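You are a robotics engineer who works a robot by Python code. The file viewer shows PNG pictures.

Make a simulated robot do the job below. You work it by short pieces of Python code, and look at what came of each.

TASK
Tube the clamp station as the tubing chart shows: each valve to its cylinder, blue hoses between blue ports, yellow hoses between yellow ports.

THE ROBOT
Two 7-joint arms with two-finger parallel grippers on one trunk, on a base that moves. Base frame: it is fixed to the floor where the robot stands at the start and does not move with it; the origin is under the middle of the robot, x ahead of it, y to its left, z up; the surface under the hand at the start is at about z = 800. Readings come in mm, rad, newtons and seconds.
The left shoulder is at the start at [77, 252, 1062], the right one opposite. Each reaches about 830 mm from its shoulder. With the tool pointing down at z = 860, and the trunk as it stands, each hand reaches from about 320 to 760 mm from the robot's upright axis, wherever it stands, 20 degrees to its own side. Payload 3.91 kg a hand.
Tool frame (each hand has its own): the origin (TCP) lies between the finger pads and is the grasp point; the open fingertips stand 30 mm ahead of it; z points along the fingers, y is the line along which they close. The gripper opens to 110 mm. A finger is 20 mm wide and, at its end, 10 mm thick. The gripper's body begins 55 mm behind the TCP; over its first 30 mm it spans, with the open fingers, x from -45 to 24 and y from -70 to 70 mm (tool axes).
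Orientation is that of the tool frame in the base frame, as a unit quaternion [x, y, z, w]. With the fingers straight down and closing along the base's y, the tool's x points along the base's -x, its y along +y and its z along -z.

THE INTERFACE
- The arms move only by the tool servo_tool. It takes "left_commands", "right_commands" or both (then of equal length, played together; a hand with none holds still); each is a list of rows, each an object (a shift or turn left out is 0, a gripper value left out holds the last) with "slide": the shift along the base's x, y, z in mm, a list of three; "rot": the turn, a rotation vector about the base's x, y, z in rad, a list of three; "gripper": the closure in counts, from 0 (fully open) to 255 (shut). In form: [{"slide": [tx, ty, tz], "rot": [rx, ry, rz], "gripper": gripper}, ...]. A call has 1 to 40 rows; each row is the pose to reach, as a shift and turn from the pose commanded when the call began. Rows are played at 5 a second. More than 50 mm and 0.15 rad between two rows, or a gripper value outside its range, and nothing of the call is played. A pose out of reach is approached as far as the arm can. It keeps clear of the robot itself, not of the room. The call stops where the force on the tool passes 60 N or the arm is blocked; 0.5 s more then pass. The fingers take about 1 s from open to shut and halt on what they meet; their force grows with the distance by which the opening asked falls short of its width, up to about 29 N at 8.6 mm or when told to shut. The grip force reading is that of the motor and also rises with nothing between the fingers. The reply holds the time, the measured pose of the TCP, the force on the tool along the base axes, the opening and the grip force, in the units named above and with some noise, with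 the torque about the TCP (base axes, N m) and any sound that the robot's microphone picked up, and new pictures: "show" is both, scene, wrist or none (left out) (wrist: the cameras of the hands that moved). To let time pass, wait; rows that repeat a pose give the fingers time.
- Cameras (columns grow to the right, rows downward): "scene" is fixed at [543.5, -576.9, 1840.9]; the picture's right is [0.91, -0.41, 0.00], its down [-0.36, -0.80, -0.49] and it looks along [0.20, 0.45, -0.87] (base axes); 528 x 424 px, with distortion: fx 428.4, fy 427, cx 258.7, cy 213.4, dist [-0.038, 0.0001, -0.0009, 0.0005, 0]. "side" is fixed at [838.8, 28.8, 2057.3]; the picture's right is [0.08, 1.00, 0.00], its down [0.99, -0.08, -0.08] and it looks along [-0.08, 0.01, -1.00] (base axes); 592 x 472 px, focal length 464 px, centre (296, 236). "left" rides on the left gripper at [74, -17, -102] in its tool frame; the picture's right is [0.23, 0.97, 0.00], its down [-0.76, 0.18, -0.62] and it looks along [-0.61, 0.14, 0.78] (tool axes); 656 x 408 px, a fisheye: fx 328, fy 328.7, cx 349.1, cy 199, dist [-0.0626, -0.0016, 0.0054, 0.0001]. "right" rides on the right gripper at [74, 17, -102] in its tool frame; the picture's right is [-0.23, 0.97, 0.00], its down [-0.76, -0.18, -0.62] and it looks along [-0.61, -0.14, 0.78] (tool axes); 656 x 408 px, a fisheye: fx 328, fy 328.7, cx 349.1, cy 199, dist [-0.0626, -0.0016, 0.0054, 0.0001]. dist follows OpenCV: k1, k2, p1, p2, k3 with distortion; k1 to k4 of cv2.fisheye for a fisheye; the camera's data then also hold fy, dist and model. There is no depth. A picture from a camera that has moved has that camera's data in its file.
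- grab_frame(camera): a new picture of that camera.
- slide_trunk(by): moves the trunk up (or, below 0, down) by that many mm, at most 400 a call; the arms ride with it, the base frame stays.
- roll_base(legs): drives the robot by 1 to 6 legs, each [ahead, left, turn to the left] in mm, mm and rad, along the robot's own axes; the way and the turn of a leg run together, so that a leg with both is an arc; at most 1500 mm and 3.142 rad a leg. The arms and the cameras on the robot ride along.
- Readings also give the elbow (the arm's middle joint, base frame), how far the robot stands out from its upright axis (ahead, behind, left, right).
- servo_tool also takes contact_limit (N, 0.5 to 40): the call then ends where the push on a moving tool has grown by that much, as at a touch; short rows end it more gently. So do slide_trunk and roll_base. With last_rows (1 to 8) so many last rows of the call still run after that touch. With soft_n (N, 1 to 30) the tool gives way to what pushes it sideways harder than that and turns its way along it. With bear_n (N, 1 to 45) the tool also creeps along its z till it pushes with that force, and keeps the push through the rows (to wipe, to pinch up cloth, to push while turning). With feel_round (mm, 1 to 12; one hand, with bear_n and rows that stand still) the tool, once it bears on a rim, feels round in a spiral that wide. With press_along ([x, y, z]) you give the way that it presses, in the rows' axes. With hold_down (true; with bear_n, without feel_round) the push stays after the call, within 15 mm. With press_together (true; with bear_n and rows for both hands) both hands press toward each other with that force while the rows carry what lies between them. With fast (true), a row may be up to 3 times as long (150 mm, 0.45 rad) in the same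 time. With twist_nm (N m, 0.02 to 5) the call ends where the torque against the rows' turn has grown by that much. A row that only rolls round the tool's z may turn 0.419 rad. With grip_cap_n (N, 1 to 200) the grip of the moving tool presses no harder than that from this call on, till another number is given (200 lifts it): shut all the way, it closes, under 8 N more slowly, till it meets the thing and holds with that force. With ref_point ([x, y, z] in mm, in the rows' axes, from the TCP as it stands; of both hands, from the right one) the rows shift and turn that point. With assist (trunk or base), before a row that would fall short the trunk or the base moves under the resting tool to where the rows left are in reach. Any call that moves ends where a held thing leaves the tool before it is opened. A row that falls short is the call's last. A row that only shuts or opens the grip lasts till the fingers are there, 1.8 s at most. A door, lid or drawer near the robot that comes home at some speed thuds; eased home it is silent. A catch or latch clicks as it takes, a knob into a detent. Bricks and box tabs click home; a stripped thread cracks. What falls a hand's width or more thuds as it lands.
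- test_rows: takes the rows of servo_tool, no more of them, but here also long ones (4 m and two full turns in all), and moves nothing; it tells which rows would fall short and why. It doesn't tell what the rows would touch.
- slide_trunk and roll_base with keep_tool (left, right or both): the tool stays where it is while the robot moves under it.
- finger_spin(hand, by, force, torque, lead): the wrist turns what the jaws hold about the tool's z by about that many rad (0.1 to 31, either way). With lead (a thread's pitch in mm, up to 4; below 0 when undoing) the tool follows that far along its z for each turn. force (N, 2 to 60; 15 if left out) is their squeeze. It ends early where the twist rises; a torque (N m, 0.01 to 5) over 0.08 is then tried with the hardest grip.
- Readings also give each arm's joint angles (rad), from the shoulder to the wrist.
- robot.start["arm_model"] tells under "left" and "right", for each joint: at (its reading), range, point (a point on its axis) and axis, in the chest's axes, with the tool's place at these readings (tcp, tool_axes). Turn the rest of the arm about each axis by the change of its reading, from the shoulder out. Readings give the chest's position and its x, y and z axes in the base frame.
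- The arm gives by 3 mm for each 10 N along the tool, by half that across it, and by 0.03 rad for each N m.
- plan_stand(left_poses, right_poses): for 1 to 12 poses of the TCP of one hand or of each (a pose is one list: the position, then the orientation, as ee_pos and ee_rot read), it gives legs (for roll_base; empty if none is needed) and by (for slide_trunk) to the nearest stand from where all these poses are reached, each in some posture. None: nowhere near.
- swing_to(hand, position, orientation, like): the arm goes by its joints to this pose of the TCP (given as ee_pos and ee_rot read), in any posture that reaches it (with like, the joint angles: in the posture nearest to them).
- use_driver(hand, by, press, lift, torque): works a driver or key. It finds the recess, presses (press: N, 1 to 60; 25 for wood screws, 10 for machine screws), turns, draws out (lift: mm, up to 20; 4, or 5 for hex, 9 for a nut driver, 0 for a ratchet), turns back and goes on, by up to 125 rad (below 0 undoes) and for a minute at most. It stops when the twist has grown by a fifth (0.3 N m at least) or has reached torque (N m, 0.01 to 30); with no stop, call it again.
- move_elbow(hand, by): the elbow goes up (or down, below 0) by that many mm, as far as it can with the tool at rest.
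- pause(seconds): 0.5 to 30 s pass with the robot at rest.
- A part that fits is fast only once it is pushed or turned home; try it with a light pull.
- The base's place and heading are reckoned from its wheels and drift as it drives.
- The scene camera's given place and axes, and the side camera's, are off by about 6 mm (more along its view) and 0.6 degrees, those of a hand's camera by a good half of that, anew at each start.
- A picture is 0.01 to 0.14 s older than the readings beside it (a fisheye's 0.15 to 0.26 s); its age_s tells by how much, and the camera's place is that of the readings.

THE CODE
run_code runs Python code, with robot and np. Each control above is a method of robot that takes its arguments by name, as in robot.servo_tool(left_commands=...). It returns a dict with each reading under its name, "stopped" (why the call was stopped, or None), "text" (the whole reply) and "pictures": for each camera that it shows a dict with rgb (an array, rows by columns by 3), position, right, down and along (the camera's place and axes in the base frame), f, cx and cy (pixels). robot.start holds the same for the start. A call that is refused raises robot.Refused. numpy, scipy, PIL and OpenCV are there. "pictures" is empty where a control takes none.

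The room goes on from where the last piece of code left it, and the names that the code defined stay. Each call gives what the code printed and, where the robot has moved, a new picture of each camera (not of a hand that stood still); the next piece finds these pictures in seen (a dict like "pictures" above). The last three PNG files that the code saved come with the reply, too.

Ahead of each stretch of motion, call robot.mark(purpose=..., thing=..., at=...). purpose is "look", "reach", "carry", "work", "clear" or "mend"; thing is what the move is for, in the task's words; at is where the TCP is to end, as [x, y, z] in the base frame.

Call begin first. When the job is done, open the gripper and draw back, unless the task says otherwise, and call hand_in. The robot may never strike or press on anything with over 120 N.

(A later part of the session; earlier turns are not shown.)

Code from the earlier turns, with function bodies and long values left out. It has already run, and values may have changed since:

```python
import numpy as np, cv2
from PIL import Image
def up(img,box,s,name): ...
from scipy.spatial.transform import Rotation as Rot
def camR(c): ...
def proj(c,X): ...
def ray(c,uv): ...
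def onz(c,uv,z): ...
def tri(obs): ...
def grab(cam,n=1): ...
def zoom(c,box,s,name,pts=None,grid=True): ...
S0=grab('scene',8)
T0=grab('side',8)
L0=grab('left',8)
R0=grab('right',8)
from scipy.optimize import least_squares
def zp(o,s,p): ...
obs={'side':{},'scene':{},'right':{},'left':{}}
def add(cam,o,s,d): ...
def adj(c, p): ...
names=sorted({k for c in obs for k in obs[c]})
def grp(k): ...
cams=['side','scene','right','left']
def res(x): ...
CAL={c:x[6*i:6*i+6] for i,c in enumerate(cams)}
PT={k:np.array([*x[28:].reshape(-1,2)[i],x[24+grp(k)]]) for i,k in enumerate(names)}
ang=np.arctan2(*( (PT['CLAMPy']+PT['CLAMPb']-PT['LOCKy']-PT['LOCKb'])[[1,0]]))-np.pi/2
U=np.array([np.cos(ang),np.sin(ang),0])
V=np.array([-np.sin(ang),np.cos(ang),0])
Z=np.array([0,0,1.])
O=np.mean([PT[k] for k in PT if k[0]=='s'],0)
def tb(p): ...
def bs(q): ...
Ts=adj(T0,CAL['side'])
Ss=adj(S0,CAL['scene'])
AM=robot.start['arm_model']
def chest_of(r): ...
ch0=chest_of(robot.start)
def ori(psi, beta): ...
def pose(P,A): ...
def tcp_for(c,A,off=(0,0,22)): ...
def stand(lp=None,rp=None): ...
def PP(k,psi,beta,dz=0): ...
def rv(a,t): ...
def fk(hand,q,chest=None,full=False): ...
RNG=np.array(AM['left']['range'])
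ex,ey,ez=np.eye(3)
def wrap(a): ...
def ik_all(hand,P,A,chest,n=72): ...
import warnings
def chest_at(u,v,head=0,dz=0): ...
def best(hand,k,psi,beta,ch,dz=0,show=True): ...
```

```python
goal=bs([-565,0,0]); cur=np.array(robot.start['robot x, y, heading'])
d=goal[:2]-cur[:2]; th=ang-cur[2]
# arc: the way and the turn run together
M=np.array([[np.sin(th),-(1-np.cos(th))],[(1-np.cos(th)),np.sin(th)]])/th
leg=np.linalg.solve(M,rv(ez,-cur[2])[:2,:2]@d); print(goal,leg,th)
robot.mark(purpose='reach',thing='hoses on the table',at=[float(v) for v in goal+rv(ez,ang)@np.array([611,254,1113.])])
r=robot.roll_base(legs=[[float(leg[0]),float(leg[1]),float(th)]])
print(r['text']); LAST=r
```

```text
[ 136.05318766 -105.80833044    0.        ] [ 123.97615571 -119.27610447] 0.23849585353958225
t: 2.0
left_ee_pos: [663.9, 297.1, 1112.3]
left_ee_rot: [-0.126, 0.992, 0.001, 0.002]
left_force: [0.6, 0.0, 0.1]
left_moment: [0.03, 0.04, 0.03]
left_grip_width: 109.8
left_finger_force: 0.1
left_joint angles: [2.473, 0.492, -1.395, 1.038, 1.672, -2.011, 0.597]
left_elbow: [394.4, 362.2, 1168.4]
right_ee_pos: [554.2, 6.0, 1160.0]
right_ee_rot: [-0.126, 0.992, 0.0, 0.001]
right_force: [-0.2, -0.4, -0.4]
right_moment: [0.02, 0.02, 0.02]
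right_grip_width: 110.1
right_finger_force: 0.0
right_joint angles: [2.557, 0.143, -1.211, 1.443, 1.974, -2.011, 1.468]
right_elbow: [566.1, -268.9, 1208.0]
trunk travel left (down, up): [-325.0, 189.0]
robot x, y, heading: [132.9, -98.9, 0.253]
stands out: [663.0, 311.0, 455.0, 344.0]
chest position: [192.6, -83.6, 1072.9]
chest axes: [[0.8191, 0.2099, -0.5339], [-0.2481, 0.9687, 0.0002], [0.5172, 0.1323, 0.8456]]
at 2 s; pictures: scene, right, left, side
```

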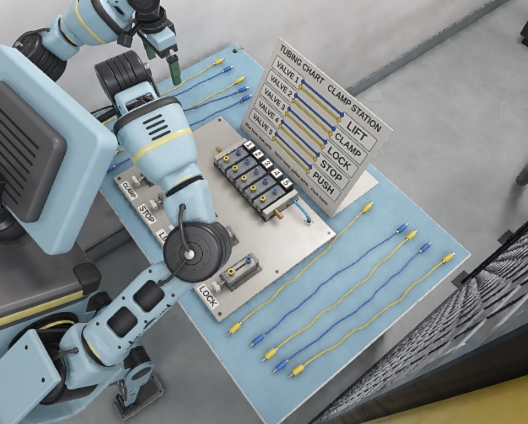

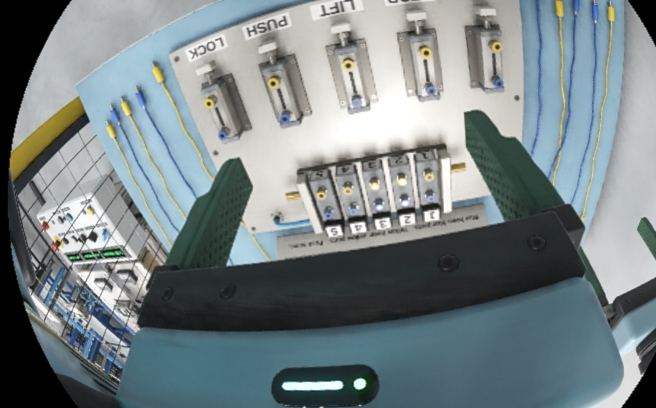

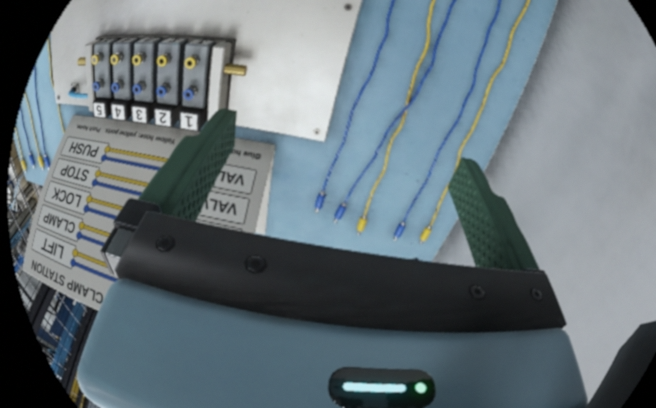

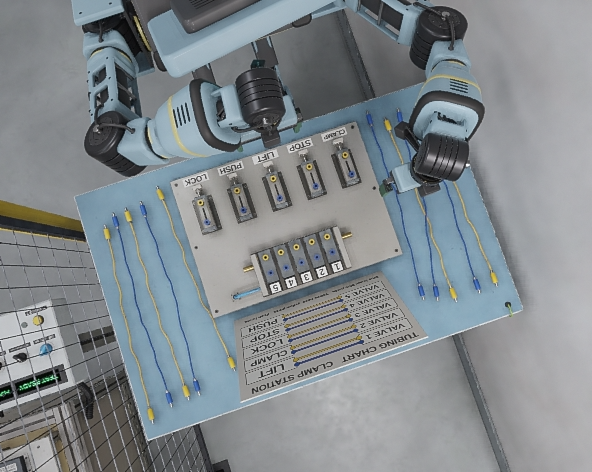

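```python
L1=grab('left',4); R1=grab('right',4)
def cal(c,name): return adj(c,CAL[name])
ks=[k for k in PT]
zoom(L1,(60,0,460,260),3.5,'a.png',proj(cal(L1,'left'),[PT[k] for k in ks])); zoom(R1,(90,0,630,230),3,'b.png',proj(cal(R1,'right'),[PT[k] for k in ks]))
A=ori(0,-55)
P0=np.array(r['left_ee_pos']);A0=Rot.from_quat(r['left_ee_rot']).as_matrix()
Pt=tcp_for(PT['L1n']+Z*60,A)
print(robot.test_rows(left_commands=[{'slide':list(map(float,Pt-P0)),'rot':list(map(float,Rot.from_matrix(A@A0.T).as_rotvec())),'gripper':180}]))
```

```text
{'stopped': None, 'text': 'every row is in reach', 'every row is in reach': '', 'pictures': {}}
at 2 s; pictures: scene, side, a.png, b.png
```

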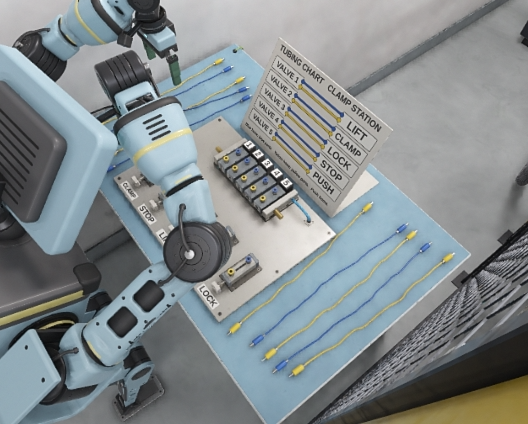

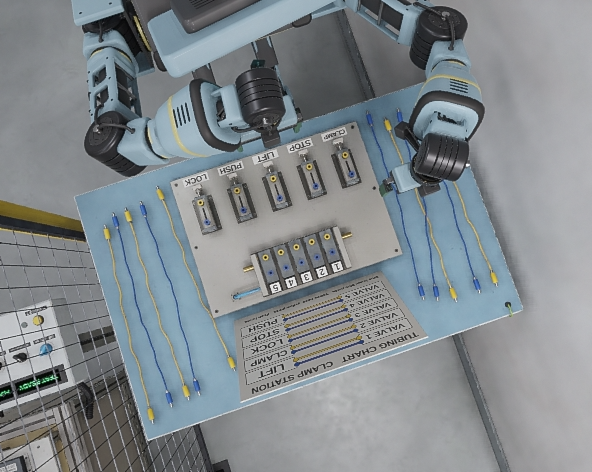

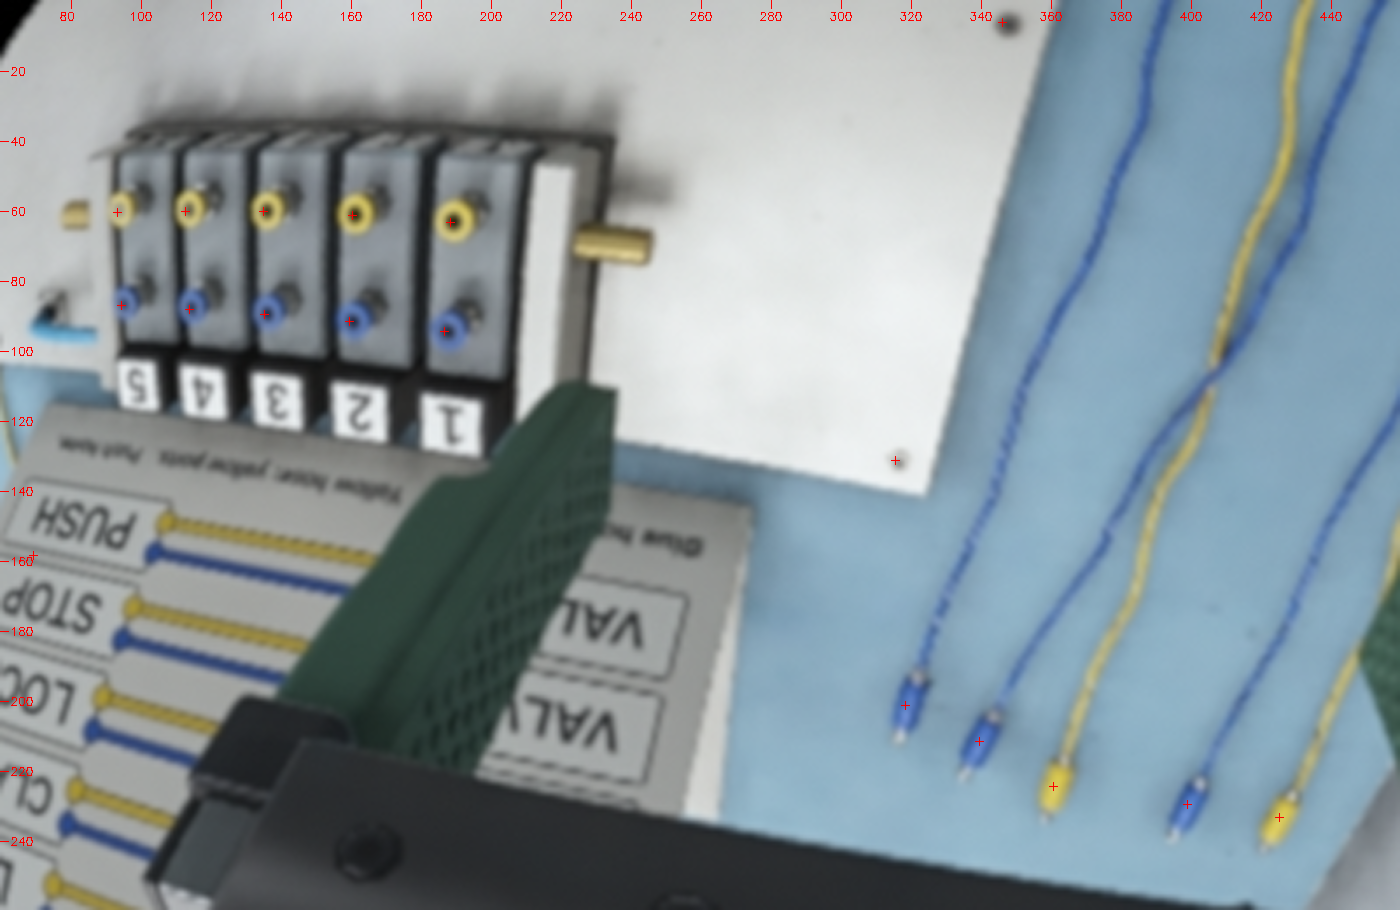

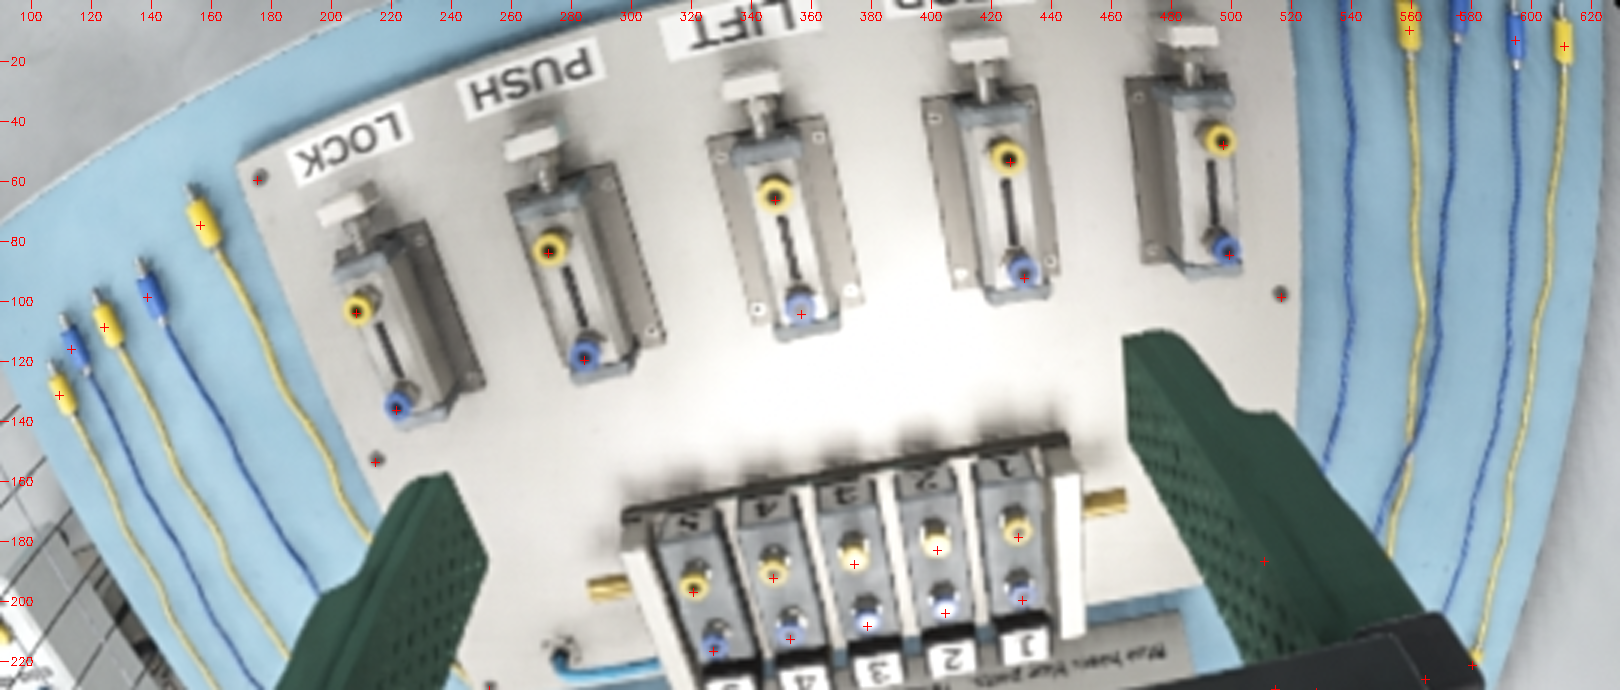

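```python
def tool_of(r,h): return np.array(r[h+'_ee_pos'],float),Rot.from_quat(r[h+'_ee_rot']).as_matrix()
rr=robot.grab_frame(camera='left'); print(rr.keys())
ims=[]
for h,c in (('left',L1),('right',R1)):
    P,A=tool_of(LAST,h)
    print(h,(A.T@(c['position']-P)).round(2),(camR(c)@A).round(4))
    pts=[P+A@np.array([x,y,z]) for x in (-10,10) for y in (-55,55,-65,65) for z in (30,)]+[P+A@np.array([x,y,0]) for x in (-10,10) for y in (-55,55)]
    uv=proj(cal(c,h),pts); print(uv.round(1))
    ims.append(np.hstack([zoom(c,(190,100,270,220),7,None,uv),zoom(c,(430,100,510,220),7,None,uv)]))
Image.fromarray(ims[0]).save('a.png');Image.fromarray(ims[1]).save('b.png')
```

```text
dict_keys(['stopped', 'text', 'taken', 'pictures'])
left [  72.92  -17.16 -103.93] [[ 2.247e-01  9.744e-01  4.000e-04]
 [-7.638e-01  1.765e-01 -6.209e-01]
 [-6.050e-01  1.393e-01  7.840e-01]]
[[234.6 144.1]
 [446.8 184.2]
 [216.1 141.2]
 [462.9 187.8]
 [236.8 107.2]
 [461.4 152.6]
 [217.1 104.6]
 [478.  157.1]
 [214.9 179.6]
 [461.5 223. ]
 [214.5 137.8]
 [480.4 188.9]]
right [  75.34   14.62 -100.55] [[-0.2285  0.9736  0.    ]
 [-0.7636 -0.1793 -0.6201]
 [-0.6038 -0.1416  0.7844]]
[[255.2 190.6]
 [470.2 149.9]
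 [238.7 194.2]
 [488.7 146.9]
 [240.3 158.8]
 [468.6 112.9]
 [223.3 163.3]
 [488.2 110.2]
 [241.1 231. ]
 [491.  186.8]
 [221.8 196.9]
 [492.3 145.3]]
at 2 s; pictures: a.png, b.png
```

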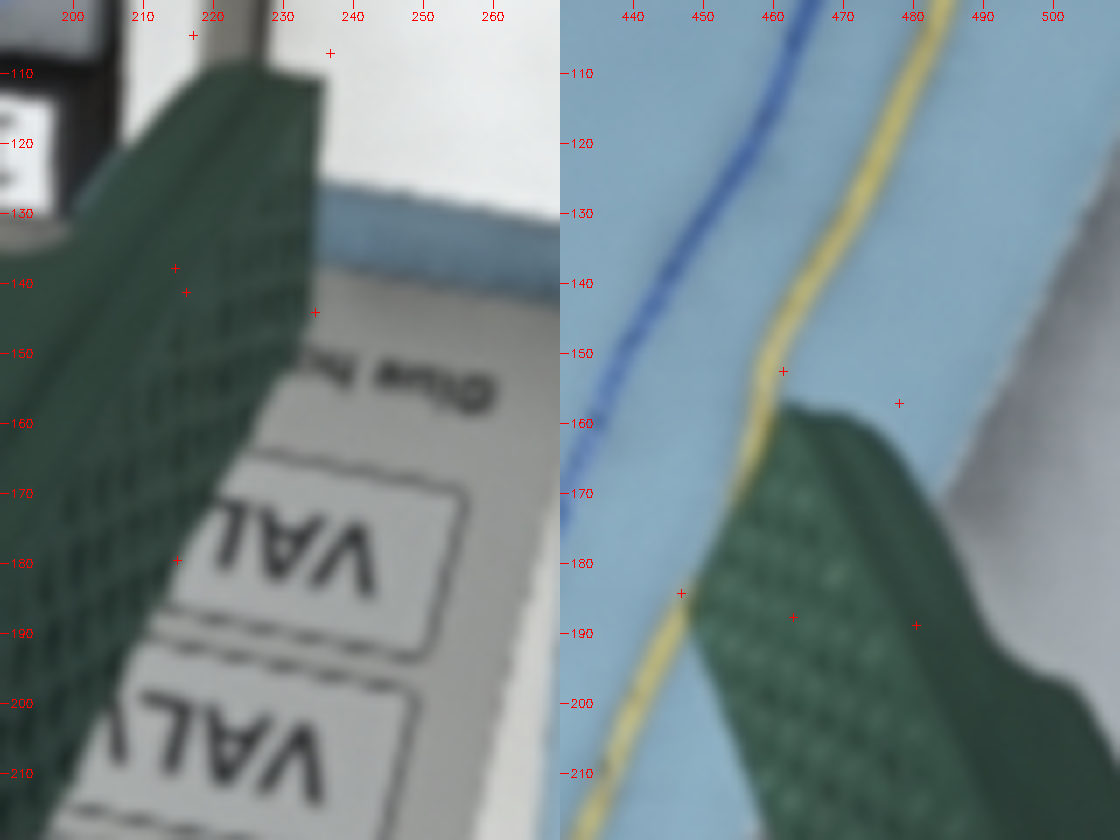

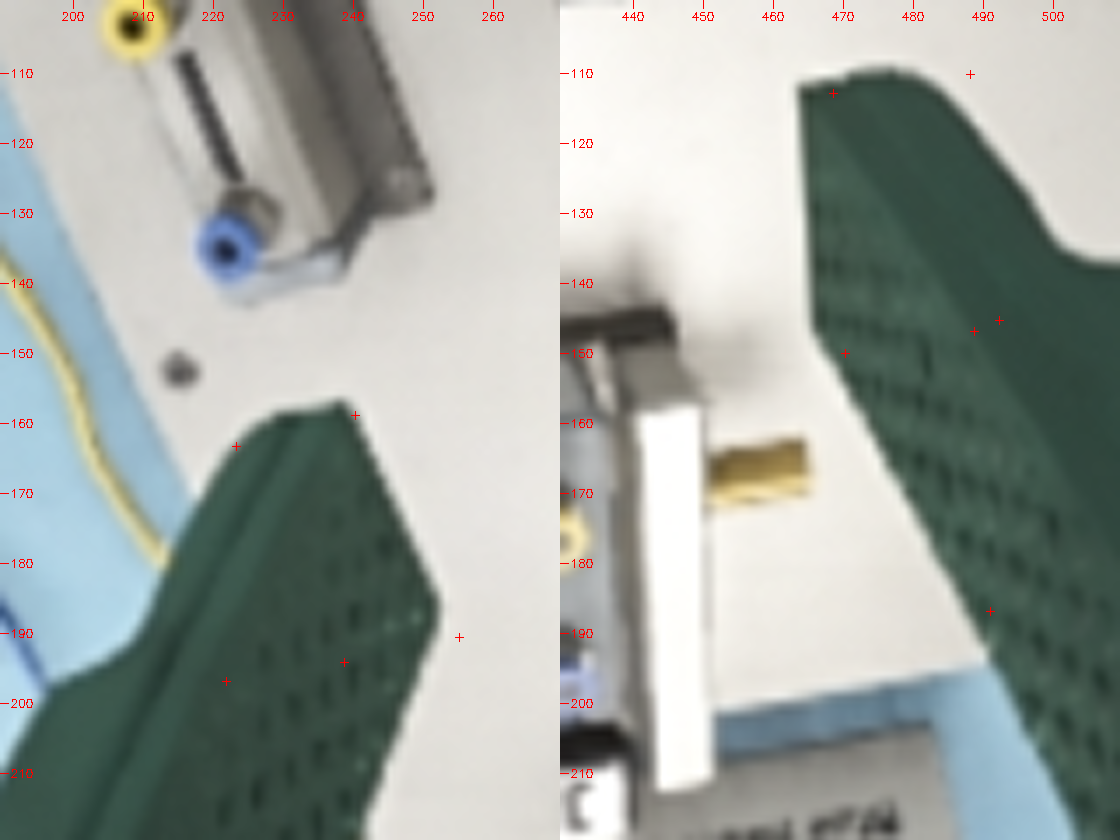

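```python
for h in ('left','right'):
    for i in range(3):
        rr=robot.grab_frame(camera=h); c=rr['pictures'][h]; print(h,c['position'],c['along'],c['right'])
print(rr['text'])
r=robot.pause(seconds=0.5); print(r['text']); LAST=r
for h in ('left','right'):
    c=robot.grab_frame(camera=h)['pictures'][h]
    P,A=tool_of(LAST,h)
    print(h,(A.T@(c['position']-P)).round(2),(camR(c)@A).round(4))
```

```text
left [ 597.2  262.  1215.9] [ 0.5539  0.2881 -0.7812] [-4.612e-01  8.873e-01  1.000e-04]
left [ 597.2  262.  1215.9] [ 0.5539  0.2881 -0.7812] [-4.612e-01  8.873e-01  1.000e-04]
left [ 597.2  262.  1215.9] [ 0.5539  0.2881 -0.7812] [-4.612e-01  8.873e-01  1.000e-04]
right [ 477.4    1.3 1260.4] [ 0.6216  0.014  -0.7832] [-2.220e-02  9.998e-01  2.000e-04]
right [ 477.4    1.3 1260.4] [ 0.6216  0.014  -0.7832] [-2.220e-02  9.998e-01  2.000e-04]
right [ 477.4    1.3 1260.4] [ 0.6216  0.014  -0.7832] [-2.220e-02  9.998e-01  2.000e-04]
taken
t: 2.5
left_ee_pos: [663.8, 297.1, 1112.4]
left_ee_rot: [-0.126, 0.992, 0.001, 0.002]
left_force: [-0.4, -0.2, 0.3]
left_mean force: [0.44, -0.2, -0.23]
left_moment: [-0.01, 0.02, -0.03]
left_grip_width: 109.8
left_finger_force: 0.0
left_joint angles: [2.473, 0.492, -1.395, 1.038, 1.672, -2.011, 0.597]
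left_elbow: [394.4, 362.5, 1168.1]
right_ee_pos: [554.2, 6.0, 1160.1]
right_ee_rot: [-0.126, 0.992, 0.0, 0.001]
right_force: [-0.3, 0.5, -0.3]
right_mean force: [-0.35, 0.4, 0.26]
right_moment: [0.0, -0.04, 0.0]
right_grip_width: 110.1
right_finger_force: 0.0
right_joint angles: [2.557, 0.145, -1.21, 1.443, 1.974, -2.011, 1.468]
right_elbow: [566.4, -268.8, 1210.0]
trunk travel left (down, up): [-325.0, 189.0]
robot x, y, heading: [133.2, -99.1, 0.253]
stands out: [663.0, 311.0, 455.0, 343.0]
chest position: [192.6, -83.6, 1072.9]
chest axes: [[0.8192, 0.21, -0.5337], [-0.2483, 0.9687, 0.0], [0.517, 0.1325, 0.8457]]
left [  72.99  -17.04 -103.93] [[ 2.250e-01  9.744e-01  6.000e-04]
 [-7.637e-01  1.768e-01 -6.210e-01]
 [-6.052e-01  1.393e-01  7.839e-01]]
right [  75.43   14.65 -100.55] [[-0.2284  0.9736  0.    ]
 [-0.7636 -0.1791 -0.6203]
 [-0.604  -0.1416  0.7843]]
at 3 s; pictures: scene, side
```

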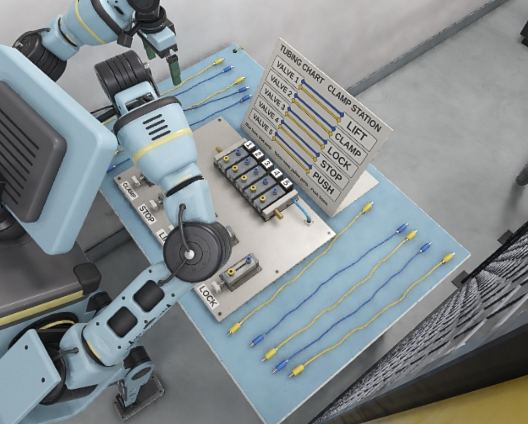

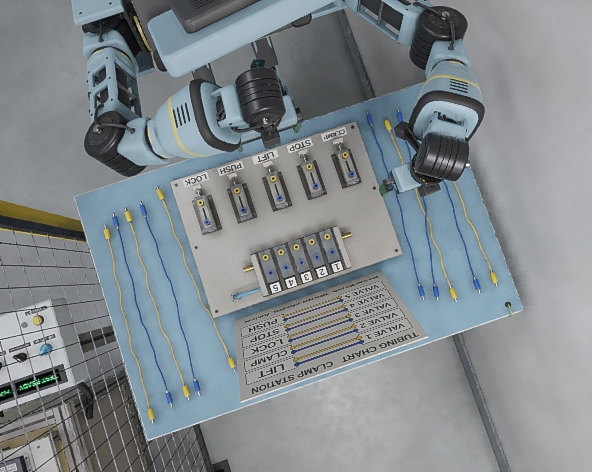

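```python
MOUNT={}
for h,s in (('left',1),('right',-1)):
    al=np.array([-74,17*s,102.]); c=robot.start['pictures'][h]
    Rm=np.array([[.2285*s,.9735,0],[-.7612,.1787*s,-.6234],[-.607,.1424*s,.7818]]); u_,_,vt=np.linalg.svd(Rm)
    MOUNT[h]=(np.array([74,-17.*s,-102]),u_@vt)
def hcam(h,P,A,p=None,img=None):
    c=dict(robot.start['pictures'][h]); t,Rm=MOUNT[h]
    c['position']=P+A@t; c['right'],c['down'],c['along']=Rm@A.T
    if img is not None: c['rgb']=img
    return adj(c,p) if p is not None else c
def zo(o,s,d): return {k:zp(o,s,p) for k,p in d.items()}
FR=[dict(cam='side',c=T0,obs=obs['side'],st=0),dict(cam='scene',c=S0,obs=obs['scene'],st=0),
    dict(cam='left',c=L0,obs=obs['left'],st=0,tool=tool_of(robot.start,'left')),dict(cam='right',c=R0,obs=obs['right'],st=0,tool=tool_of(robot.start,'right'))]
FR.append(dict(cam='left',c=L1,st=1,tool=tool_of(LAST,'left'),obs=zo((60,0),3.5,{'1y':(454,221),'2y':(356,214),'3y':(267,211),'4y':(190,209),'1b':(448,330),'2b':(353,321),'3b':(267,313),'4b':(191,306),'5b':(122,303),'sml':(1008,24),'sfl':(898,459),'L1f':(908,706),'L3f':(980,742),'L2f':(1056,787),'L4f':(1188,805),'L5f':(1279,819)})))
FR.append(dict(cam='right',c=R1,st=1,tool=tool_of(LAST,'right'),obs=zo((90,0),3,{'LOCKy':(357,310),'PUSHy':(549,250),'LIFTy':(775,196),'STOPy':(1008,158),'CLAMPy':(1221,141),'LOCKb':(397,407),'PUSHb':(584,356),'LIFTb':(801,309),'STOPb':(1023,272),'CLAMPb':(1227,250),'5y':(694,587),'4y':(773,571),'1y':(1017,531),'5b':(713,645),'4b':(790,632),'1b':(1021,594),'snr':(261,176),'smr':(377,458),'sml':(1281,293),'R1n':(203,222),'R2n':(151,295),'R3n':(108,325),'R4n':(75,347),'R5n':(63,394),'L5n':(1564,44),'L4n':(1516,38)})))
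TIP={'left':np.array([(236.0,110.6),(234.0,146),(461.3,157.2),(448.3,187)]),'right':np.array([(238.8,156.8),(252.3,186.5),(463.5,111.8),(465.6,146.3)])}
def BA(variant,usetips=True,verbose=True):
    nh=[i for i,f in enumerate(FR) if 'tool' in f]
    x0=np.r_[np.zeros(24),[810.7,805.5,865.5,861],np.zeros(3),[10,30],np.ravel([PT[k][:2] for k in names]),np.zeros(6*len(nh))]
    n0=33+2*len(names)
    def res(x):
        r=[]; XY=x[33:n0].reshape(-1,2); dr=x[28:31]; r+=list(dr/[3,3,.005]); r+=[(x[31]-10)/.7,(x[32]-30)/.7]
        for i,c in enumerate(cams): r+=list(x[6*i:6*i+6]/(np.array([4,4,7,.007,.007,.007])*(1 if i<2 else .55)))
        for j,f in enumerate(FR):
            i=cams.index(f['cam']); p=x[6*i:6*i+6]
            ks=list(f['obs']); X=np.array([[*XY[names.index(k)],x[24+grp(k)]] for k in ks])
            if f['st']==0: X=X@rv(ez,dr[2]).T+[dr[0],dr[1],0]
            if 'tool' in f:
                e=x[n0+6*nh.index(j):][:6]; r+=list(e/np.array([.3,.3,.3,.001,.001,.001])); p=p+e
            cc=hcam(f['cam'],*f['tool'],p) if ('tool' in f and variant=='tool') else adj(f['c'],p)
            r+=list(((proj(cc,X)-np.array([f['obs'][k] for k in ks]))/f.get('sg',.25)).ravel())
        if usetips:
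            for h in TIP:
                i=cams.index(h); w=x[31]; cc=hcam(h,np.zeros(3),np.eye(3),x[6*i:6*i+6])
                r+=list(((proj(cc,[[w,-55,x[32]],[-w,-55,x[32]],[w,55,x[32]],[-w,55,x[32]]])-TIP[h])/.5).ravel())
        return np.array(r)
    s=least_squares(res,x0,loss='soft_l1',x_scale='jac'); x=s.x
    if verbose:
        print(variant,usetips,'cost',s.cost,'z',x[24:28].round(1),'drift',x[28:31].round(3),'tip',x[31:33].round(2))
        for i,c in enumerate(cams): print('  ',c,x[6*i:6*i+3].round(2),x[6*i+3:6*i+6].round(4))
        print('  frame errs',x[n0:].reshape(-1,6).round(3).tolist())
    return {c:x[6*i:6*i+6] for i,c in enumerate(cams)},{k:np.array([*x[33:n0].reshape(-1,2)[i],x[24+grp(k)]]) for i,k in enumerate(names)},x[28:31]
np.set_printoptions(suppress=True,linewidth=170)
for v,t in (('tool',True),('tool',False),('given',False)):
    c_,p_,d_=BA(v,t); print([p_[k].round(1) for k in ('L1n','CLAMPb','LOCKy','3b')])
```

```text
tool True cost 75.96353230035493 z [809.6 804.4 864.  860.3] drift [-0.926 -1.063 -0.001] tip [ 9.42 30.04]
   side [ 1.48  0.47 -1.35] [-0.003   0.0093  0.0044]
   scene [3.04 2.41 0.95] [ 0.0011 -0.0089  0.0046]
   right [-0.6   0.17 -1.31] [-0.0004  0.0008 -0.0049]
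   left [-0.4   0.05 -0.89] [-0.0012  0.0003  0.0015]
  frame errs [[-0.025, 0.012, 0.137, -0.0, -0.0, 0.0], [-0.001, -0.272, 0.105, 0.001, 0.001, -0.0], [0.001, 0.071, -0.302, 0.0, 0.0, -0.0], [0.025, 0.111, -0.03, -0.001, -0.001, 0.0]]
[array([430.7, 281.9, 804.4]), array([591.4, 210.5, 860.3]), array([ 633.9, -190.6,  860.3]), array([811.7,  58. , 864. ])]
tool False cost 73.12722174298233 z [810.  804.8 864.5 860.8] drift [-0.849 -1.107 -0.001] tip [10. 30.]
   side [ 1.07 -0.14  0.05] [-0.0031  0.0102  0.0051]
   scene [1.67 2.14 2.82] [ 0.0015 -0.0084  0.0052]
   right [ 0.29 -0.48 -1.12] [-0.0009  0.0008 -0.0041]
   left [-0.11  0.47 -1.01] [-0.0009  0.0006  0.0024]
  frame errs [[-0.009, -0.035, 0.216, -0.0, -0.0, 0.0], [-0.014, -0.204, 0.091, 0.001, 0.001, -0.0], [0.007, 0.043, -0.228, 0.0, 0.0, -0.0], [0.02, 0.189, -0.099, -0.001, -0.001, 0.0]]
[array([430.9, 282.5, 804.8]), array([591.3, 211.1, 860.8]), array([ 633.4, -189.3,  860.8]), array([811.1,  58.8, 864.5])]
given False cost 81.48181473577658 z [809.1 804.  863.7 860. ] drift [-0.015  0.813 -0.001] tip [10. 30.]
   side [ 0.66  0.32 -0.25] [-0.003   0.0103  0.0067]
   scene [1.51 2.69 2.27] [ 0.0014 -0.008   0.0068]
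   right [ 0.76  0.86 -1.2 ] [-0.0016  0.     -0.003 ]
   left [-0.01 -0.82 -0.82] [-0.0009  0.0018  0.0024]
  frame errs [[0.207, 0.019, 0.056, -0.0, 0.0, 0.001], [-0.217, -0.224, 0.585, 0.002, 0.0, -0.0], [-0.208, -0.034, -0.061, 0.0, -0.0, -0.001], [0.244, 0.255, -0.672, -0.003, -0.0, 0.0]]
[array([430.3, 281.3, 804. ]), array([590.8, 209.5, 860. ]), array([ 632.6, -191.3,  860. ]), array([810.6,  56.7, 863.7])]
at 3 s; pictures: none, as the robot has not moved
```

```python
CAL,PT,DR=BA('tool',True,False)
def setframe():
    global ang,U,V,O
    ang=np.arctan2(*((PT['CLAMPy']+PT['CLAMPb']-PT['LOCKy']-PT['LOCKb'])[[1,0]]))-np.pi/2
    U=np.array([np.cos(ang),np.sin(ang),0]); V=np.array([-np.sin(ang),np.cos(ang),0])
    O=np.mean([PT[k] for k in PT if k[0]=='s'],0); O[2]=0
setframe(); print(np.degrees(ang),O,tb([*LAST['robot x, y, heading'][:2],0]))
Ts=adj(T0,CAL['side']); Ss=adj(S0,CAL['scene'])
GO=np.array([-5.4,0,27.])   # plug centre in the tool frame
AL=55
def fam(hand,P,A,n=36):
    for q,mg,e in ik_all(hand,P,A,chest_of(LAST),n):
        if q[5]<0.3: print('   ',q.round(2),'%.2f'%mg,tb(e).round(0))
for k in ('R1n','R5n'):
    A=ori(0,-AL); print(k); fam('right',tcp_for(PT[k]+Z*40,A,GO),A)
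for k in ('LOCKy',):
  for psi in (0,-25):
    A=ori(psi,90-AL); print(k,psi); fam('right',tcp_for(PT[k]+Z*14,A,GO),A)
for k in ('R1n','R2n','R3n','R4n','R5n'):
    print(k,tb(PT[k]).round(1))
```

```text
13.716871969104877 [685.26352101  27.49857158   0.        ] [-566.33789143    7.91974068    0.        ]
R1n
    [ 2.49 -0.38  2.42  1.54 -2.68 -1.65 -0.64] 0.02 [-182. -134. 1150.]
    [-0.57  2.54  0.54  1.54  2.54 -1.73  0.44] 0.03 [-216. -415. 1159.]
    [ 2.48  0.7  -2.41  1.54  2.44 -1.81  0.54] 0.15 [-223. -438. 1133.]
    [-0.66  2.45  0.73  1.54  2.44 -1.81  0.54] 0.12 [-223. -438. 1133.]
    [ 2.37  0.77 -2.21  1.54  2.34 -1.9   0.63] 0.11 [-231. -455. 1104.]
    [-0.77  2.37  0.94  1.54  2.34 -1.9   0.63] 0.11 [-231. -455. 1104.]
    [ 2.22  0.83 -1.97  1.54  2.25 -1.99  0.72] 0.02 [-238. -467. 1072.]
    [-0.92  2.31  1.17  1.54  2.25 -1.99  0.72] 0.02 [-238. -467. 1072.]
R5n
    [ 2.03 -0.04  1.7   0.92 -2.34 -2.   -1.  ] 0.01 [-154. -257. 1024.]
    [ 2.1  -0.02  1.86  0.92 -2.47 -1.95 -0.93] 0.06 [-152. -261. 1044.]
    [ 2.17  0.01  2.01  0.92 -2.6  -1.9  -0.86] 0.11 [-152. -268. 1063.]
    [ 2.24  0.04  2.17  0.92 -2.73 -1.86 -0.79] 0.13 [-153. -278. 1080.]
    [ 2.3   0.09  2.32  0.92 -2.86 -1.84 -0.71] 0.00 [-156. -291. 1095.]
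    [-0.73  2.5   0.44  0.92  2.36 -1.99 -0.09] 0.02 [-211. -428. 1110.]
LOCKy 0
    [-0.14  2.53  0.54  2.5   0.91 -0.91  2.02] 0.01 [-282. -418. 1261.]
    [ 2.89  0.74 -2.46  2.5   0.94 -1.05  1.9 ] 0.01 [-278. -451. 1222.]
    [-0.25  2.4   0.68  2.5   0.94 -1.05  1.9 ] 0.01 [-278. -451. 1222.]
    [ 2.73  0.85 -2.28  2.5   0.95 -1.18  1.79] 0.01 [-276. -476. 1178.]
    [-0.41  2.29  0.87  2.5   0.95 -1.18  1.79] 0.01 [-276. -476. 1178.]
    [ 2.51  0.94 -2.04  2.5   0.95 -1.32  1.69] 0.01 [-276. -494. 1130.]
    [-0.63  2.2   1.1   2.5   0.95 -1.32  1.69] 0.01 [-276. -494. 1130.]
    [ 2.25  0.99 -1.75  2.5   0.93 -1.46  1.58] 0.01 [-277. -503. 1080.]
    [-0.9   2.15  1.39  2.5   0.93 -1.46  1.58] 0.01 [-277. -503. 1080.]
    [ 1.95  1.   -1.43  2.5   0.89 -1.59  1.48] 0.01 [-279. -504. 1029.]
    [ 1.68  0.95 -1.13  2.5   0.84 -1.72  1.37] 0.01 [-283. -496.  979.]
    [ 1.46  0.87 -0.89  2.5   0.78 -1.85  1.25] 0.01 [-289. -479.  931.]
    [ 1.29  0.75 -0.7   2.5   0.7  -1.96  1.12] 0.01 [-295. -454.  887.]
LOCKy -25
    [ 2.94  0.42 -2.48  2.42  1.19 -1.11  2.38] 0.03 [-251. -358. 1270.]
    [ 2.82  0.53 -2.35  2.42  1.17 -1.27  2.31] 0.10 [-240. -391. 1234.]
    [ 2.68  0.64 -2.19  2.42  1.14 -1.42  2.24] 0.10 [-232. -418. 1193.]
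    [-0.47  2.51  0.95  2.42  1.14 -1.42  2.24] 0.06 [-232. -418. 1193.]
    [ 2.5   0.72 -2.01  2.42  1.09 -1.57  2.17] 0.10 [-227. -438. 1147.]
    [-0.64  2.43  1.13  2.42  1.09 -1.57  2.17] 0.10 [-227. -438. 1147.]
    [ 2.3   0.77 -1.8   2.42  1.04 -1.72  2.09] 0.10 [-225. -450. 1099.]
    [-0.84  2.37  1.35  2.42  1.04 -1.72  2.09] 0.10 [-225. -450. 1099.]
    [ 2.08  0.79 -1.57  2.42  0.97 -1.86  1.99] 0.10 [-227. -454. 1049.]
    [-1.06  2.36  1.58  2.42  0.97 -1.86  1.99] 0.09 [-227. -454. 1049.]
    [ 1.86  0.77 -1.34  2.42  0.88 -1.99  1.89] 0.01 [-231. -450.  999.]
R1n [-169.8 -304.2  804.4]
R2n [-144.3 -361.3  804.4]
R3n [-140.  -404.7  804.4]
R4n [-137.1 -441.2  804.4]
R5n [-113.  -472.4  804.4]
at 3 s; pictures: none, as the robot has not moved
```

```python
def summ(hand,k,psi,beta,ch,dz=0,go=GO):
    A=ori(psi,beta); c=(PT[k] if isinstance(k,str) else bs(k))+Z*dz
    sols=[s for s in ik_all(hand,tcp_for(c,A,go),A,ch,72) if s[0][5]<0.3 and s[0][2]<0 and s[0][0]>0.5]
    if not sols: print('  ',hand,k,psi,beta,'NONE'); return
    vs=[abs(tb(s[2])[1]) for s in sols]; sols.sort(key=lambda s:-s[1]); s=sols[0]
    print('  ',hand,k,psi,beta,'n',len(sols),'mg %.2f'%s[1],s[0].round(2),'elb',tb(s[2]).round(0),'v range %d %d'%(min(vs),max(vs)))
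for (u0,dz) in ((-566,0),(-566,90),(-516,100)):
    ch=chest_at(u0,8,0.6,dz); print(u0,dz)
    for al in (45,55):
        for k in ('R1n','R3n','R5n'): summ('right',k,0,-al,ch)
        for k in ('L3n','L5n'): summ('left',k,0,-al,ch)
        summ('right','LOCKy',0,90-al,ch,14); summ('right','LOCKy',-35,90-al,ch,14); summ('right','LIFTy',0,90-al,ch,14)
    summ('right','3b',90,35,ch,14); summ('right','3b',65,35,ch,14); summ('right',(220,-430,805),180,-55,ch)
```

```text
-566 0
   right R1n 0 -45 n 9 mg 0.31 [ 2.37  0.82 -2.23  1.64  2.22 -1.7   0.65] elb [-241. -467. 1103.] v range 437 487
   right R3n 0 -45 n 7 mg 0.21 [ 2.4   0.87 -2.34  1.39  2.15 -1.8   0.34] elb [-254. -480. 1104.] v range 463 499
   right R5n 0 -45 n 5 mg 0.12 [ 2.33  0.84 -2.34  1.09  2.09 -1.88  0.09] elb [-245. -473. 1089.] v range 460 483
   left L3n 0 -45 n 7 mg 0.23 [ 2.38  0.88 -2.27  1.54  2.15 -1.78  0.48] elb [-267.  506. 1101.] v range 489 522
   left L5n 0 -45 n 5 mg 0.17 [ 2.41  0.93 -2.37  1.33  2.08 -1.84  0.21] elb [-280.  517. 1101.] v range 510 531
   right LOCKy 0 45 NONE
   right LOCKy -35 45 n 13 mg 0.12 [ 2.82  0.3  -2.4   2.39  1.18 -1.38  2.65] elb [-220. -318. 1252.] v range 108 411
   right LIFTy 0 45 n 19 mg 0.28 [ 2.65  0.06 -2.1   2.24  1.01 -1.35  2.33] elb [-187. -233. 1213.] v range 108 291
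   right R1n 0 -55 n 7 mg 0.20 [ 2.32  0.72 -2.29  1.49  2.34 -1.81  0.56] elb [-220. -443. 1094.] v range 423 466
   right R3n 0 -55 n 3 mg 0.09 [ 2.36  0.72 -2.48  1.22  2.3  -1.89  0.22] elb [-223. -446. 1099.] v range 446 460
   right R5n 0 -55 n 1 mg 0.00 [ 2.27  0.66 -2.56  0.86  2.28 -1.98 -0.07] elb [-209. -430. 1076.] v range 430 430
   left L3n 0 -55 n 5 mg 0.15 [ 2.37  0.74 -2.41  1.38  2.3  -1.85  0.37] elb [-236.  474. 1102.] v range 464 494
   left L5n 0 -55 n 2 mg 0.07 [ 2.35  0.78 -2.5   1.15  2.2  -1.93  0.1 ] elb [-246.  486. 1094.] v range 485 492
   right LOCKy 0 35 n 16 mg 0.01 [ 2.95  0.67 -2.53  2.5   0.93 -0.98  1.96] elb [-279. -436. 1242.] v range 435 504
   right LOCKy -35 35 n 12 mg 0.16 [ 2.76  0.5  -2.28  2.35  1.26 -1.37  2.42] elb [-227. -379. 1224.] v range 330 434
   right LIFTy 0 35 n 17 mg 0.34 [ 2.58  0.16 -2.    2.17  1.18 -1.3   2.11] elb [-180. -266. 1197.] v range 190 299
   right 3b 90 35 n 27 mg 0.54 [ 2.13  0.14 -1.61  0.65  2.15 -1.26 -1.15] elb [-152. -255. 1060.] v range 180 255
   right 3b 65 35 n 30 mg 0.72 [ 2.1   0.32 -1.53  1.11  1.75 -1.01 -0.4 ] elb [-160. -317. 1051.] v range 159 316
   right (220, -430, 805) 180 -55 n 24 mg 0.60 [ 2.1   0.84 -1.97  1.1   1.06 -0.31 -2.33] elb [-241. -470. 1044.] v range 378 474
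-566 90
   right R1n 0 -45 n 11 mg 0.39 [ 2.13  0.77 -2.17  1.51  2.11 -1.6   0.59] elb [-227. -454. 1135.] v range 427 471
   right R3n 0 -45 n 10 mg 0.31 [ 2.14  0.82 -2.24  1.25  2.07 -1.69  0.29] elb [-238. -467. 1136.] v range 443 483
   right R5n 0 -45 n 9 mg 0.23 [ 2.1   0.75 -2.33  0.91  2.11 -1.75  0.01] elb [-225. -450. 1124.] v range 438 467
   left L3n 0 -45 n 10 mg 0.34 [ 2.13  0.83 -2.18  1.41  2.05 -1.67  0.43] elb [-251.  493. 1134.] v range 469 507
   left L5n 0 -45 n 9 mg 0.28 [ 2.13  0.88 -2.24  1.18  2.   -1.73  0.16] elb [-263.  504. 1133.] v range 484 517
   right LOCKy 0 45 n 25 mg 0.03 [ 2.45  0.71 -2.49  2.48  0.32 -1.31  2.18] elb [-224. -443. 1211.] v range 281 503
   right LOCKy -35 45 n 18 mg 0.21 [ 2.37  0.41 -2.3   2.31  0.87 -1.64  2.65] elb [-174. -351. 1208.] v range 133 412
   right LIFTy 0 45 n 36 mg 0.36 [ 2.34  0.04 -2.18  2.16  0.75 -1.46  2.36] elb [-156. -227. 1206.] v range 100 300
   right R1n 0 -55 n 9 mg 0.28 [ 2.09  0.66 -2.23  1.33  2.24 -1.73  0.49] elb [-207. -426. 1122.] v range 398 447
   right R3n 0 -55 n 7 mg 0.18 [ 2.1   0.66 -2.39  1.03  2.24 -1.81  0.16] elb [-209. -428. 1122.] v range 420 450
   right R5n 0 -55 n 5 mg 0.07 [ 1.97  0.56 -2.46  0.55  2.24 -1.94 -0.18] elb [-199. -400. 1082.] v range 396 408
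   left L3n 0 -55 n 8 mg 0.23 [ 2.12  0.68 -2.33  1.21  2.22 -1.76  0.31] elb [-222.  457. 1128.] v range 440 480
   left L5n 0 -55 n 6 mg 0.16 [ 2.08  0.72 -2.38  0.95  2.15 -1.84  0.03] elb [-230.  467. 1116.] v range 460 483
   right LOCKy 0 35 n 31 mg 0.08 [ 0.61 -0.1  -0.11  2.44 -0.16 -1.87  0.  ] elb [-442. -205.  824.] v range 131 501
   right LOCKy -35 35 n 18 mg 0.22 [ 2.49  0.45 -2.34  2.29  1.01 -1.39  2.56] elb [-188. -366. 1242.] v range 118 433
   right LIFTy 0 35 n 37 mg 0.40 [ 2.37  0.11 -2.12  2.11  0.93 -1.32  2.21] elb [-157. -250. 1215.] v range 101 304
   right 3b 90 35 n 27 mg 0.48 [ 1.97  0.08 -1.55  0.52  2.06 -1.2  -1.27] elb [-156. -236. 1098.] v range 182 236
   right 3b 65 35 n 30 mg 0.70 [ 1.95  0.3  -1.56  1.05  1.71 -0.89 -0.47] elb [-163. -308. 1094.] v range 164 308
   right (220, -430, 805) 180 -55 n 31 mg 0.71 [ 1.74  0.75 -1.56  0.89 -2.15  0.27  0.59] elb [-240. -445. 1051.] v range 358 445
-516 100
   right R1n 0 -45 n 11 mg 0.44 [ 2.06  0.89 -2.1   1.71  2.01 -1.57  0.71] elb [-205. -483. 1132.] v range 446 495
   right R3n 0 -45 n 10 mg 0.35 [ 2.11  0.96 -2.19  1.47  1.98 -1.65  0.41] elb [-223. -500. 1141.] v range 477 511
   right R5n 0 -45 n 9 mg 0.28 [ 2.13  0.92 -2.29  1.2   2.01 -1.69  0.15] elb [-212. -491. 1143.] v range 478 505
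   left L3n 0 -45 n 9 mg 0.36 [ 2.07  0.97 -2.11  1.61  1.95 -1.64  0.54] elb [-236.  523. 1134.] v range 500 531
   left L5n 0 -45 n 9 mg 0.31 [ 2.11  1.03 -2.19  1.41  1.91 -1.69  0.27] elb [-253.  536. 1140.] v range 516 544
   right LOCKy 0 45 NONE
   right LOCKy -35 45 n 11 mg 0.09 [ 2.4   0.27 -2.41  2.43  0.9  -1.64  2.9 ] elb [-115. -310. 1228.] v range 246 393
   right LIFTy 0 45 n 27 mg 0.26 [ 2.38 -0.1  -2.24  2.25  0.79 -1.51  2.57] elb [-113. -182. 1226.] v range 103 289
   right R1n 0 -55 n 9 mg 0.34 [ 2.05  0.79 -2.17  1.55  2.15 -1.66  0.61] elb [-183. -458. 1124.] v range 431 475
   right R3n 0 -55 n 8 mg 0.23 [ 2.06  0.84 -2.23  1.29  2.09 -1.78  0.32] elb [-196. -473. 1127.] v range 450 488
   right R5n 0 -55 n 7 mg 0.17 [ 2.04  0.78 -2.32  0.98  2.09 -1.84  0.05] elb [-185. -460. 1119.] v range 447 474
   left L3n 0 -55 n 8 mg 0.28 [ 2.11  0.82 -2.29  1.44  2.13 -1.7   0.42] elb [-201.  492. 1136.] v range 474 511
   left L5n 0 -55 n 7 mg 0.22 [ 2.1   0.88 -2.34  1.22  2.07 -1.77  0.16] elb [-215.  505. 1135.] v range 491 521
   right LOCKy 0 35 NONE
   right LOCKy -35 35 n 14 mg 0.09 [ 2.54  0.33 -2.45  2.43  0.98 -1.37  2.81] elb [-130. -328. 1269.] v range 188 433
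   right LIFTy 0 35 n 27 mg 0.29 [ 2.55 -0.11 -2.27  2.22  0.97 -1.2   2.53] elb [-128. -181. 1277.] v range 101 293
   right 3b 90 35 n 28 mg 0.71 [ 1.95  0.31 -1.58  1.03  1.97 -1.04 -1.01] elb [-114. -312. 1102.] v range 173 311
   right 3b 65 35 n 31 mg 0.82 [ 1.93  0.42 -1.58  1.35  1.54 -0.84 -0.24] elb [-125. -348. 1097.] v range 148 347
   right (220, -430, 805) 180 -55 n 21 mg 0.93 [ 1.73  0.91 -1.64  1.19  0.51 -0.31 -2.01] elb [-225. -486. 1071.] v range 385 486
at 3 s; pictures: none, as the robot has not moved
```

```python
from scipy.spatial.transform import Slerp
from scipy.interpolate import PchipInterpolator
def goff(al,h=5.0,back=1.5):
    a=np.radians(al); w=9.4; s,c=np.sin(a),np.cos(a)
    n=-w*s-30*c+h; aa=-w*c+30*s+h*(c/s-s/c)/2+back
    return np.array([aa*c+n*s,0,aa*s-n*c])
def gcount(mm): return int(round(255*(1-mm/110)))
CMD={}; STATE={}
def upd(r):
    global LAST; LAST=r
    return r
def cur(h): return tool_of(LAST,h)
def brief(r,h):
    P,A=tool_of(r,h)
    print('t',r['t'],'stop:',r['stopped'],'| tcp',tb(P).round(1),'F',r[h+'_force'],r.get(h+'_mean force',''),'w',r[h+'_grip_width'],'gf',r[h+'_finger_force'],'elb',tb(r[h+'_elbow']).round(0),'q',np.round(r[h+'_joint angles'],2),'chest z',r['chest position'][2])
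    known=('t:','left_','right_','trunk travel','robot x','stands out','chest')
    for l in r['text'].split('\n'):
        if not l.startswith(known): print('   >>',l)
def mkrows(P0,A0,poses,grips=None):
    rows=[]
    for i,(P,A) in enumerate(poses):
        row={'slide':[float(v) for v in P-P0],'rot':[float(v) for v in Rot.from_matrix(A@A0.T).as_rotvec()]}
        if grips is not None and grips[i] is not None: row['gripper']=int(grips[i])
        rows.append(row)
    return rows
def resample(fn,step=42,astep=.13,N=400,ease=True):
    S=np.linspace(0,1,N); ps=[fn(s) for s in S]
    d=[0]
    for (Pa,Aa),(Pb,Ab) in zip(ps[:-1],ps[1:]):
        da=np.arccos(np.clip((np.trace(Aa.T@Ab)-1)/2,-1,1))
        d.append(d[-1]+max(np.linalg.norm(Pb-Pa)/step,da/astep,1e-9))
    L=d[-1]
    if ease and L>1.5:
        n=int(np.ceil(L+1)); w=np.ones(n); w[0]=.55; w[-1]=.45
    else: n=max(1,int(np.ceil(L))); w=np.ones(n)
    tt=np.cumsum(w)/w.sum()*L
    return [fn(float(np.interp(t,d,S))) for t in tt]
def path(way,go=np.zeros(3),**kw):
    # way: list of (point, A); the point is the tool-fixed point go. smooth curve through them
    pts=np.array([p for p,_ in way]); Rs=Rot.from_matrix([A for _,A in way])
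    seg=[max(np.linalg.norm(pts[i+1]-pts[i]),250*(Rs[i].inv()*Rs[i+1]).magnitude(),1e-3) for i in range(len(way)-1)]
    t=np.r_[0,np.cumsum(seg)]; t/=t[-1]; t[-1]=1
    ptb=np.array([tb(p) for p in pts]); f=PchipInterpolator(t,ptb,axis=0); sl=Slerp(t,Rs)
    def fn(s):
        A=sl(min(max(s,0),1)).as_matrix(); return bs(f(s))-A@go,A
    return resample(fn,**kw)
def here(h,go=np.zeros(3)):
    P,A=cur(h); return (P+A@go,A)
def test(h,poses):
    out=robot.test_rows(**{h+'_commands':mkrows(*cur(h),poses[:40])})['text']; print('test',len(poses),out); return out.startswith('every row')
def play(h,poses,grips=None,show='none',**kw):
    for i in range(0,len(poses),40):
        P0,A0=cur(h)
        r=upd(robot.servo_tool(**{h+'_commands':mkrows(P0,A0,poses[i:i+40],None if grips is None else grips[i:i+40])},show=show,**kw)); brief(r,h)
        if r['stopped']: break
    P,A=cur(h); print('   err',(P-poses[-1][0]).round(1),Rot.from_matrix(A@poses[-1][1].T).as_rotvec().round(3))
    return r
def mark(purpose,thing,P): robot.mark(purpose=purpose,thing=thing,at=[round(float(v),1) for v in P])
def look(h,n=2):
    c=grab(h,n); P,A=cur(h); k=hcam(h,P,A,CAL[h],c['rgb']); k['tool']=(P,A); k['given']=c; return k
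AL=50; GO=goff(AL); print(GO)
# direction of the first plug from the side view
def plugdir(c,tip,back,z=804.4):
    a=onz(c,tip,z)[0]; b=onz(c,back,z)[0]; d=tb(a)-tb(b); return np.degrees(np.arctan2(d[1],d[0])),np.linalg.norm(d)
print(plugdir(Ts,zp((90,175),5,(337,57)),zp((90,175),5,(366,128))),plugdir(Ss,zp((215,185),5,(64,747)),zp((215,185),5,(133,687))))
h='right'; A=ori(3,-AL); c=PT['R1n']+Z*45
p0,A0=here(h,GO)
ps=path([(p0,A0),(bs([-150,-240,985]),ori(2,-12)),(c,A)],GO)
ok=test(h,ps)
```

```text
[-5.17230036  0.         27.2597571 ]
(np.float64(-175.51368295830576), np.float64(42.573754514861)) (np.float64(-176.05136455129104), np.float64(43.72641732649045))
test 14 every row is in reach
at 3 s; pictures: scene, side
```

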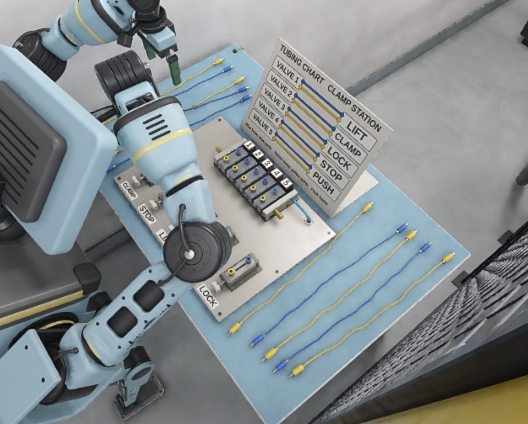

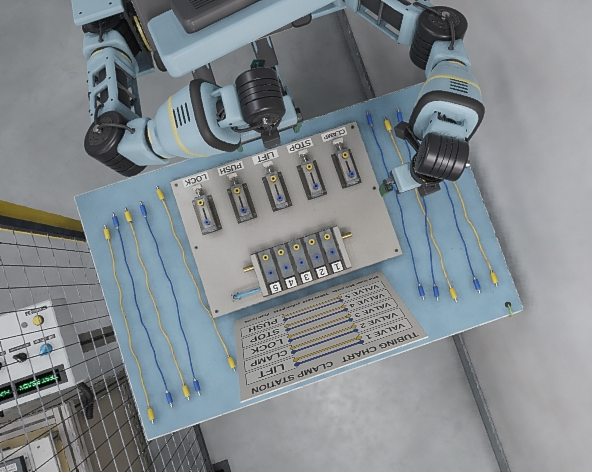

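```python
A=ori(4.2,-AL); ps=path([(p0,A0),(bs([-150,-240,985]),ori(2,-12)),(c,A)],GO)
mark('reach','yellow hose, near plug',tcp_for(PT['R1n'],A,GO))
r=play(h,ps,[gcount(30)]*len(ps))
K=look(h); zoom(K,(250,60,470,280),5,'a.png',proj(K,[PT['R1n'],PT['R2n'],PT['snr']]))
```

```text
t 5.8 stop: None | tcp [-154.2 -302.9  870.6] F [0.4, 0.1, -0.1]  w 30.3 gf 0.1 elb [-243. -468. 1091.] q [ 2.33  0.84 -2.05  1.63  2.22 -1.93  0.69] chest z 1070.2
   >> right joints allow a turn about the tool's z of: [2.443, -3.665]
   err [-1.9 -0.4 -0.3] [-0.006  0.    -0.002]
at 6 s; pictures: scene, right, side, a.png
```

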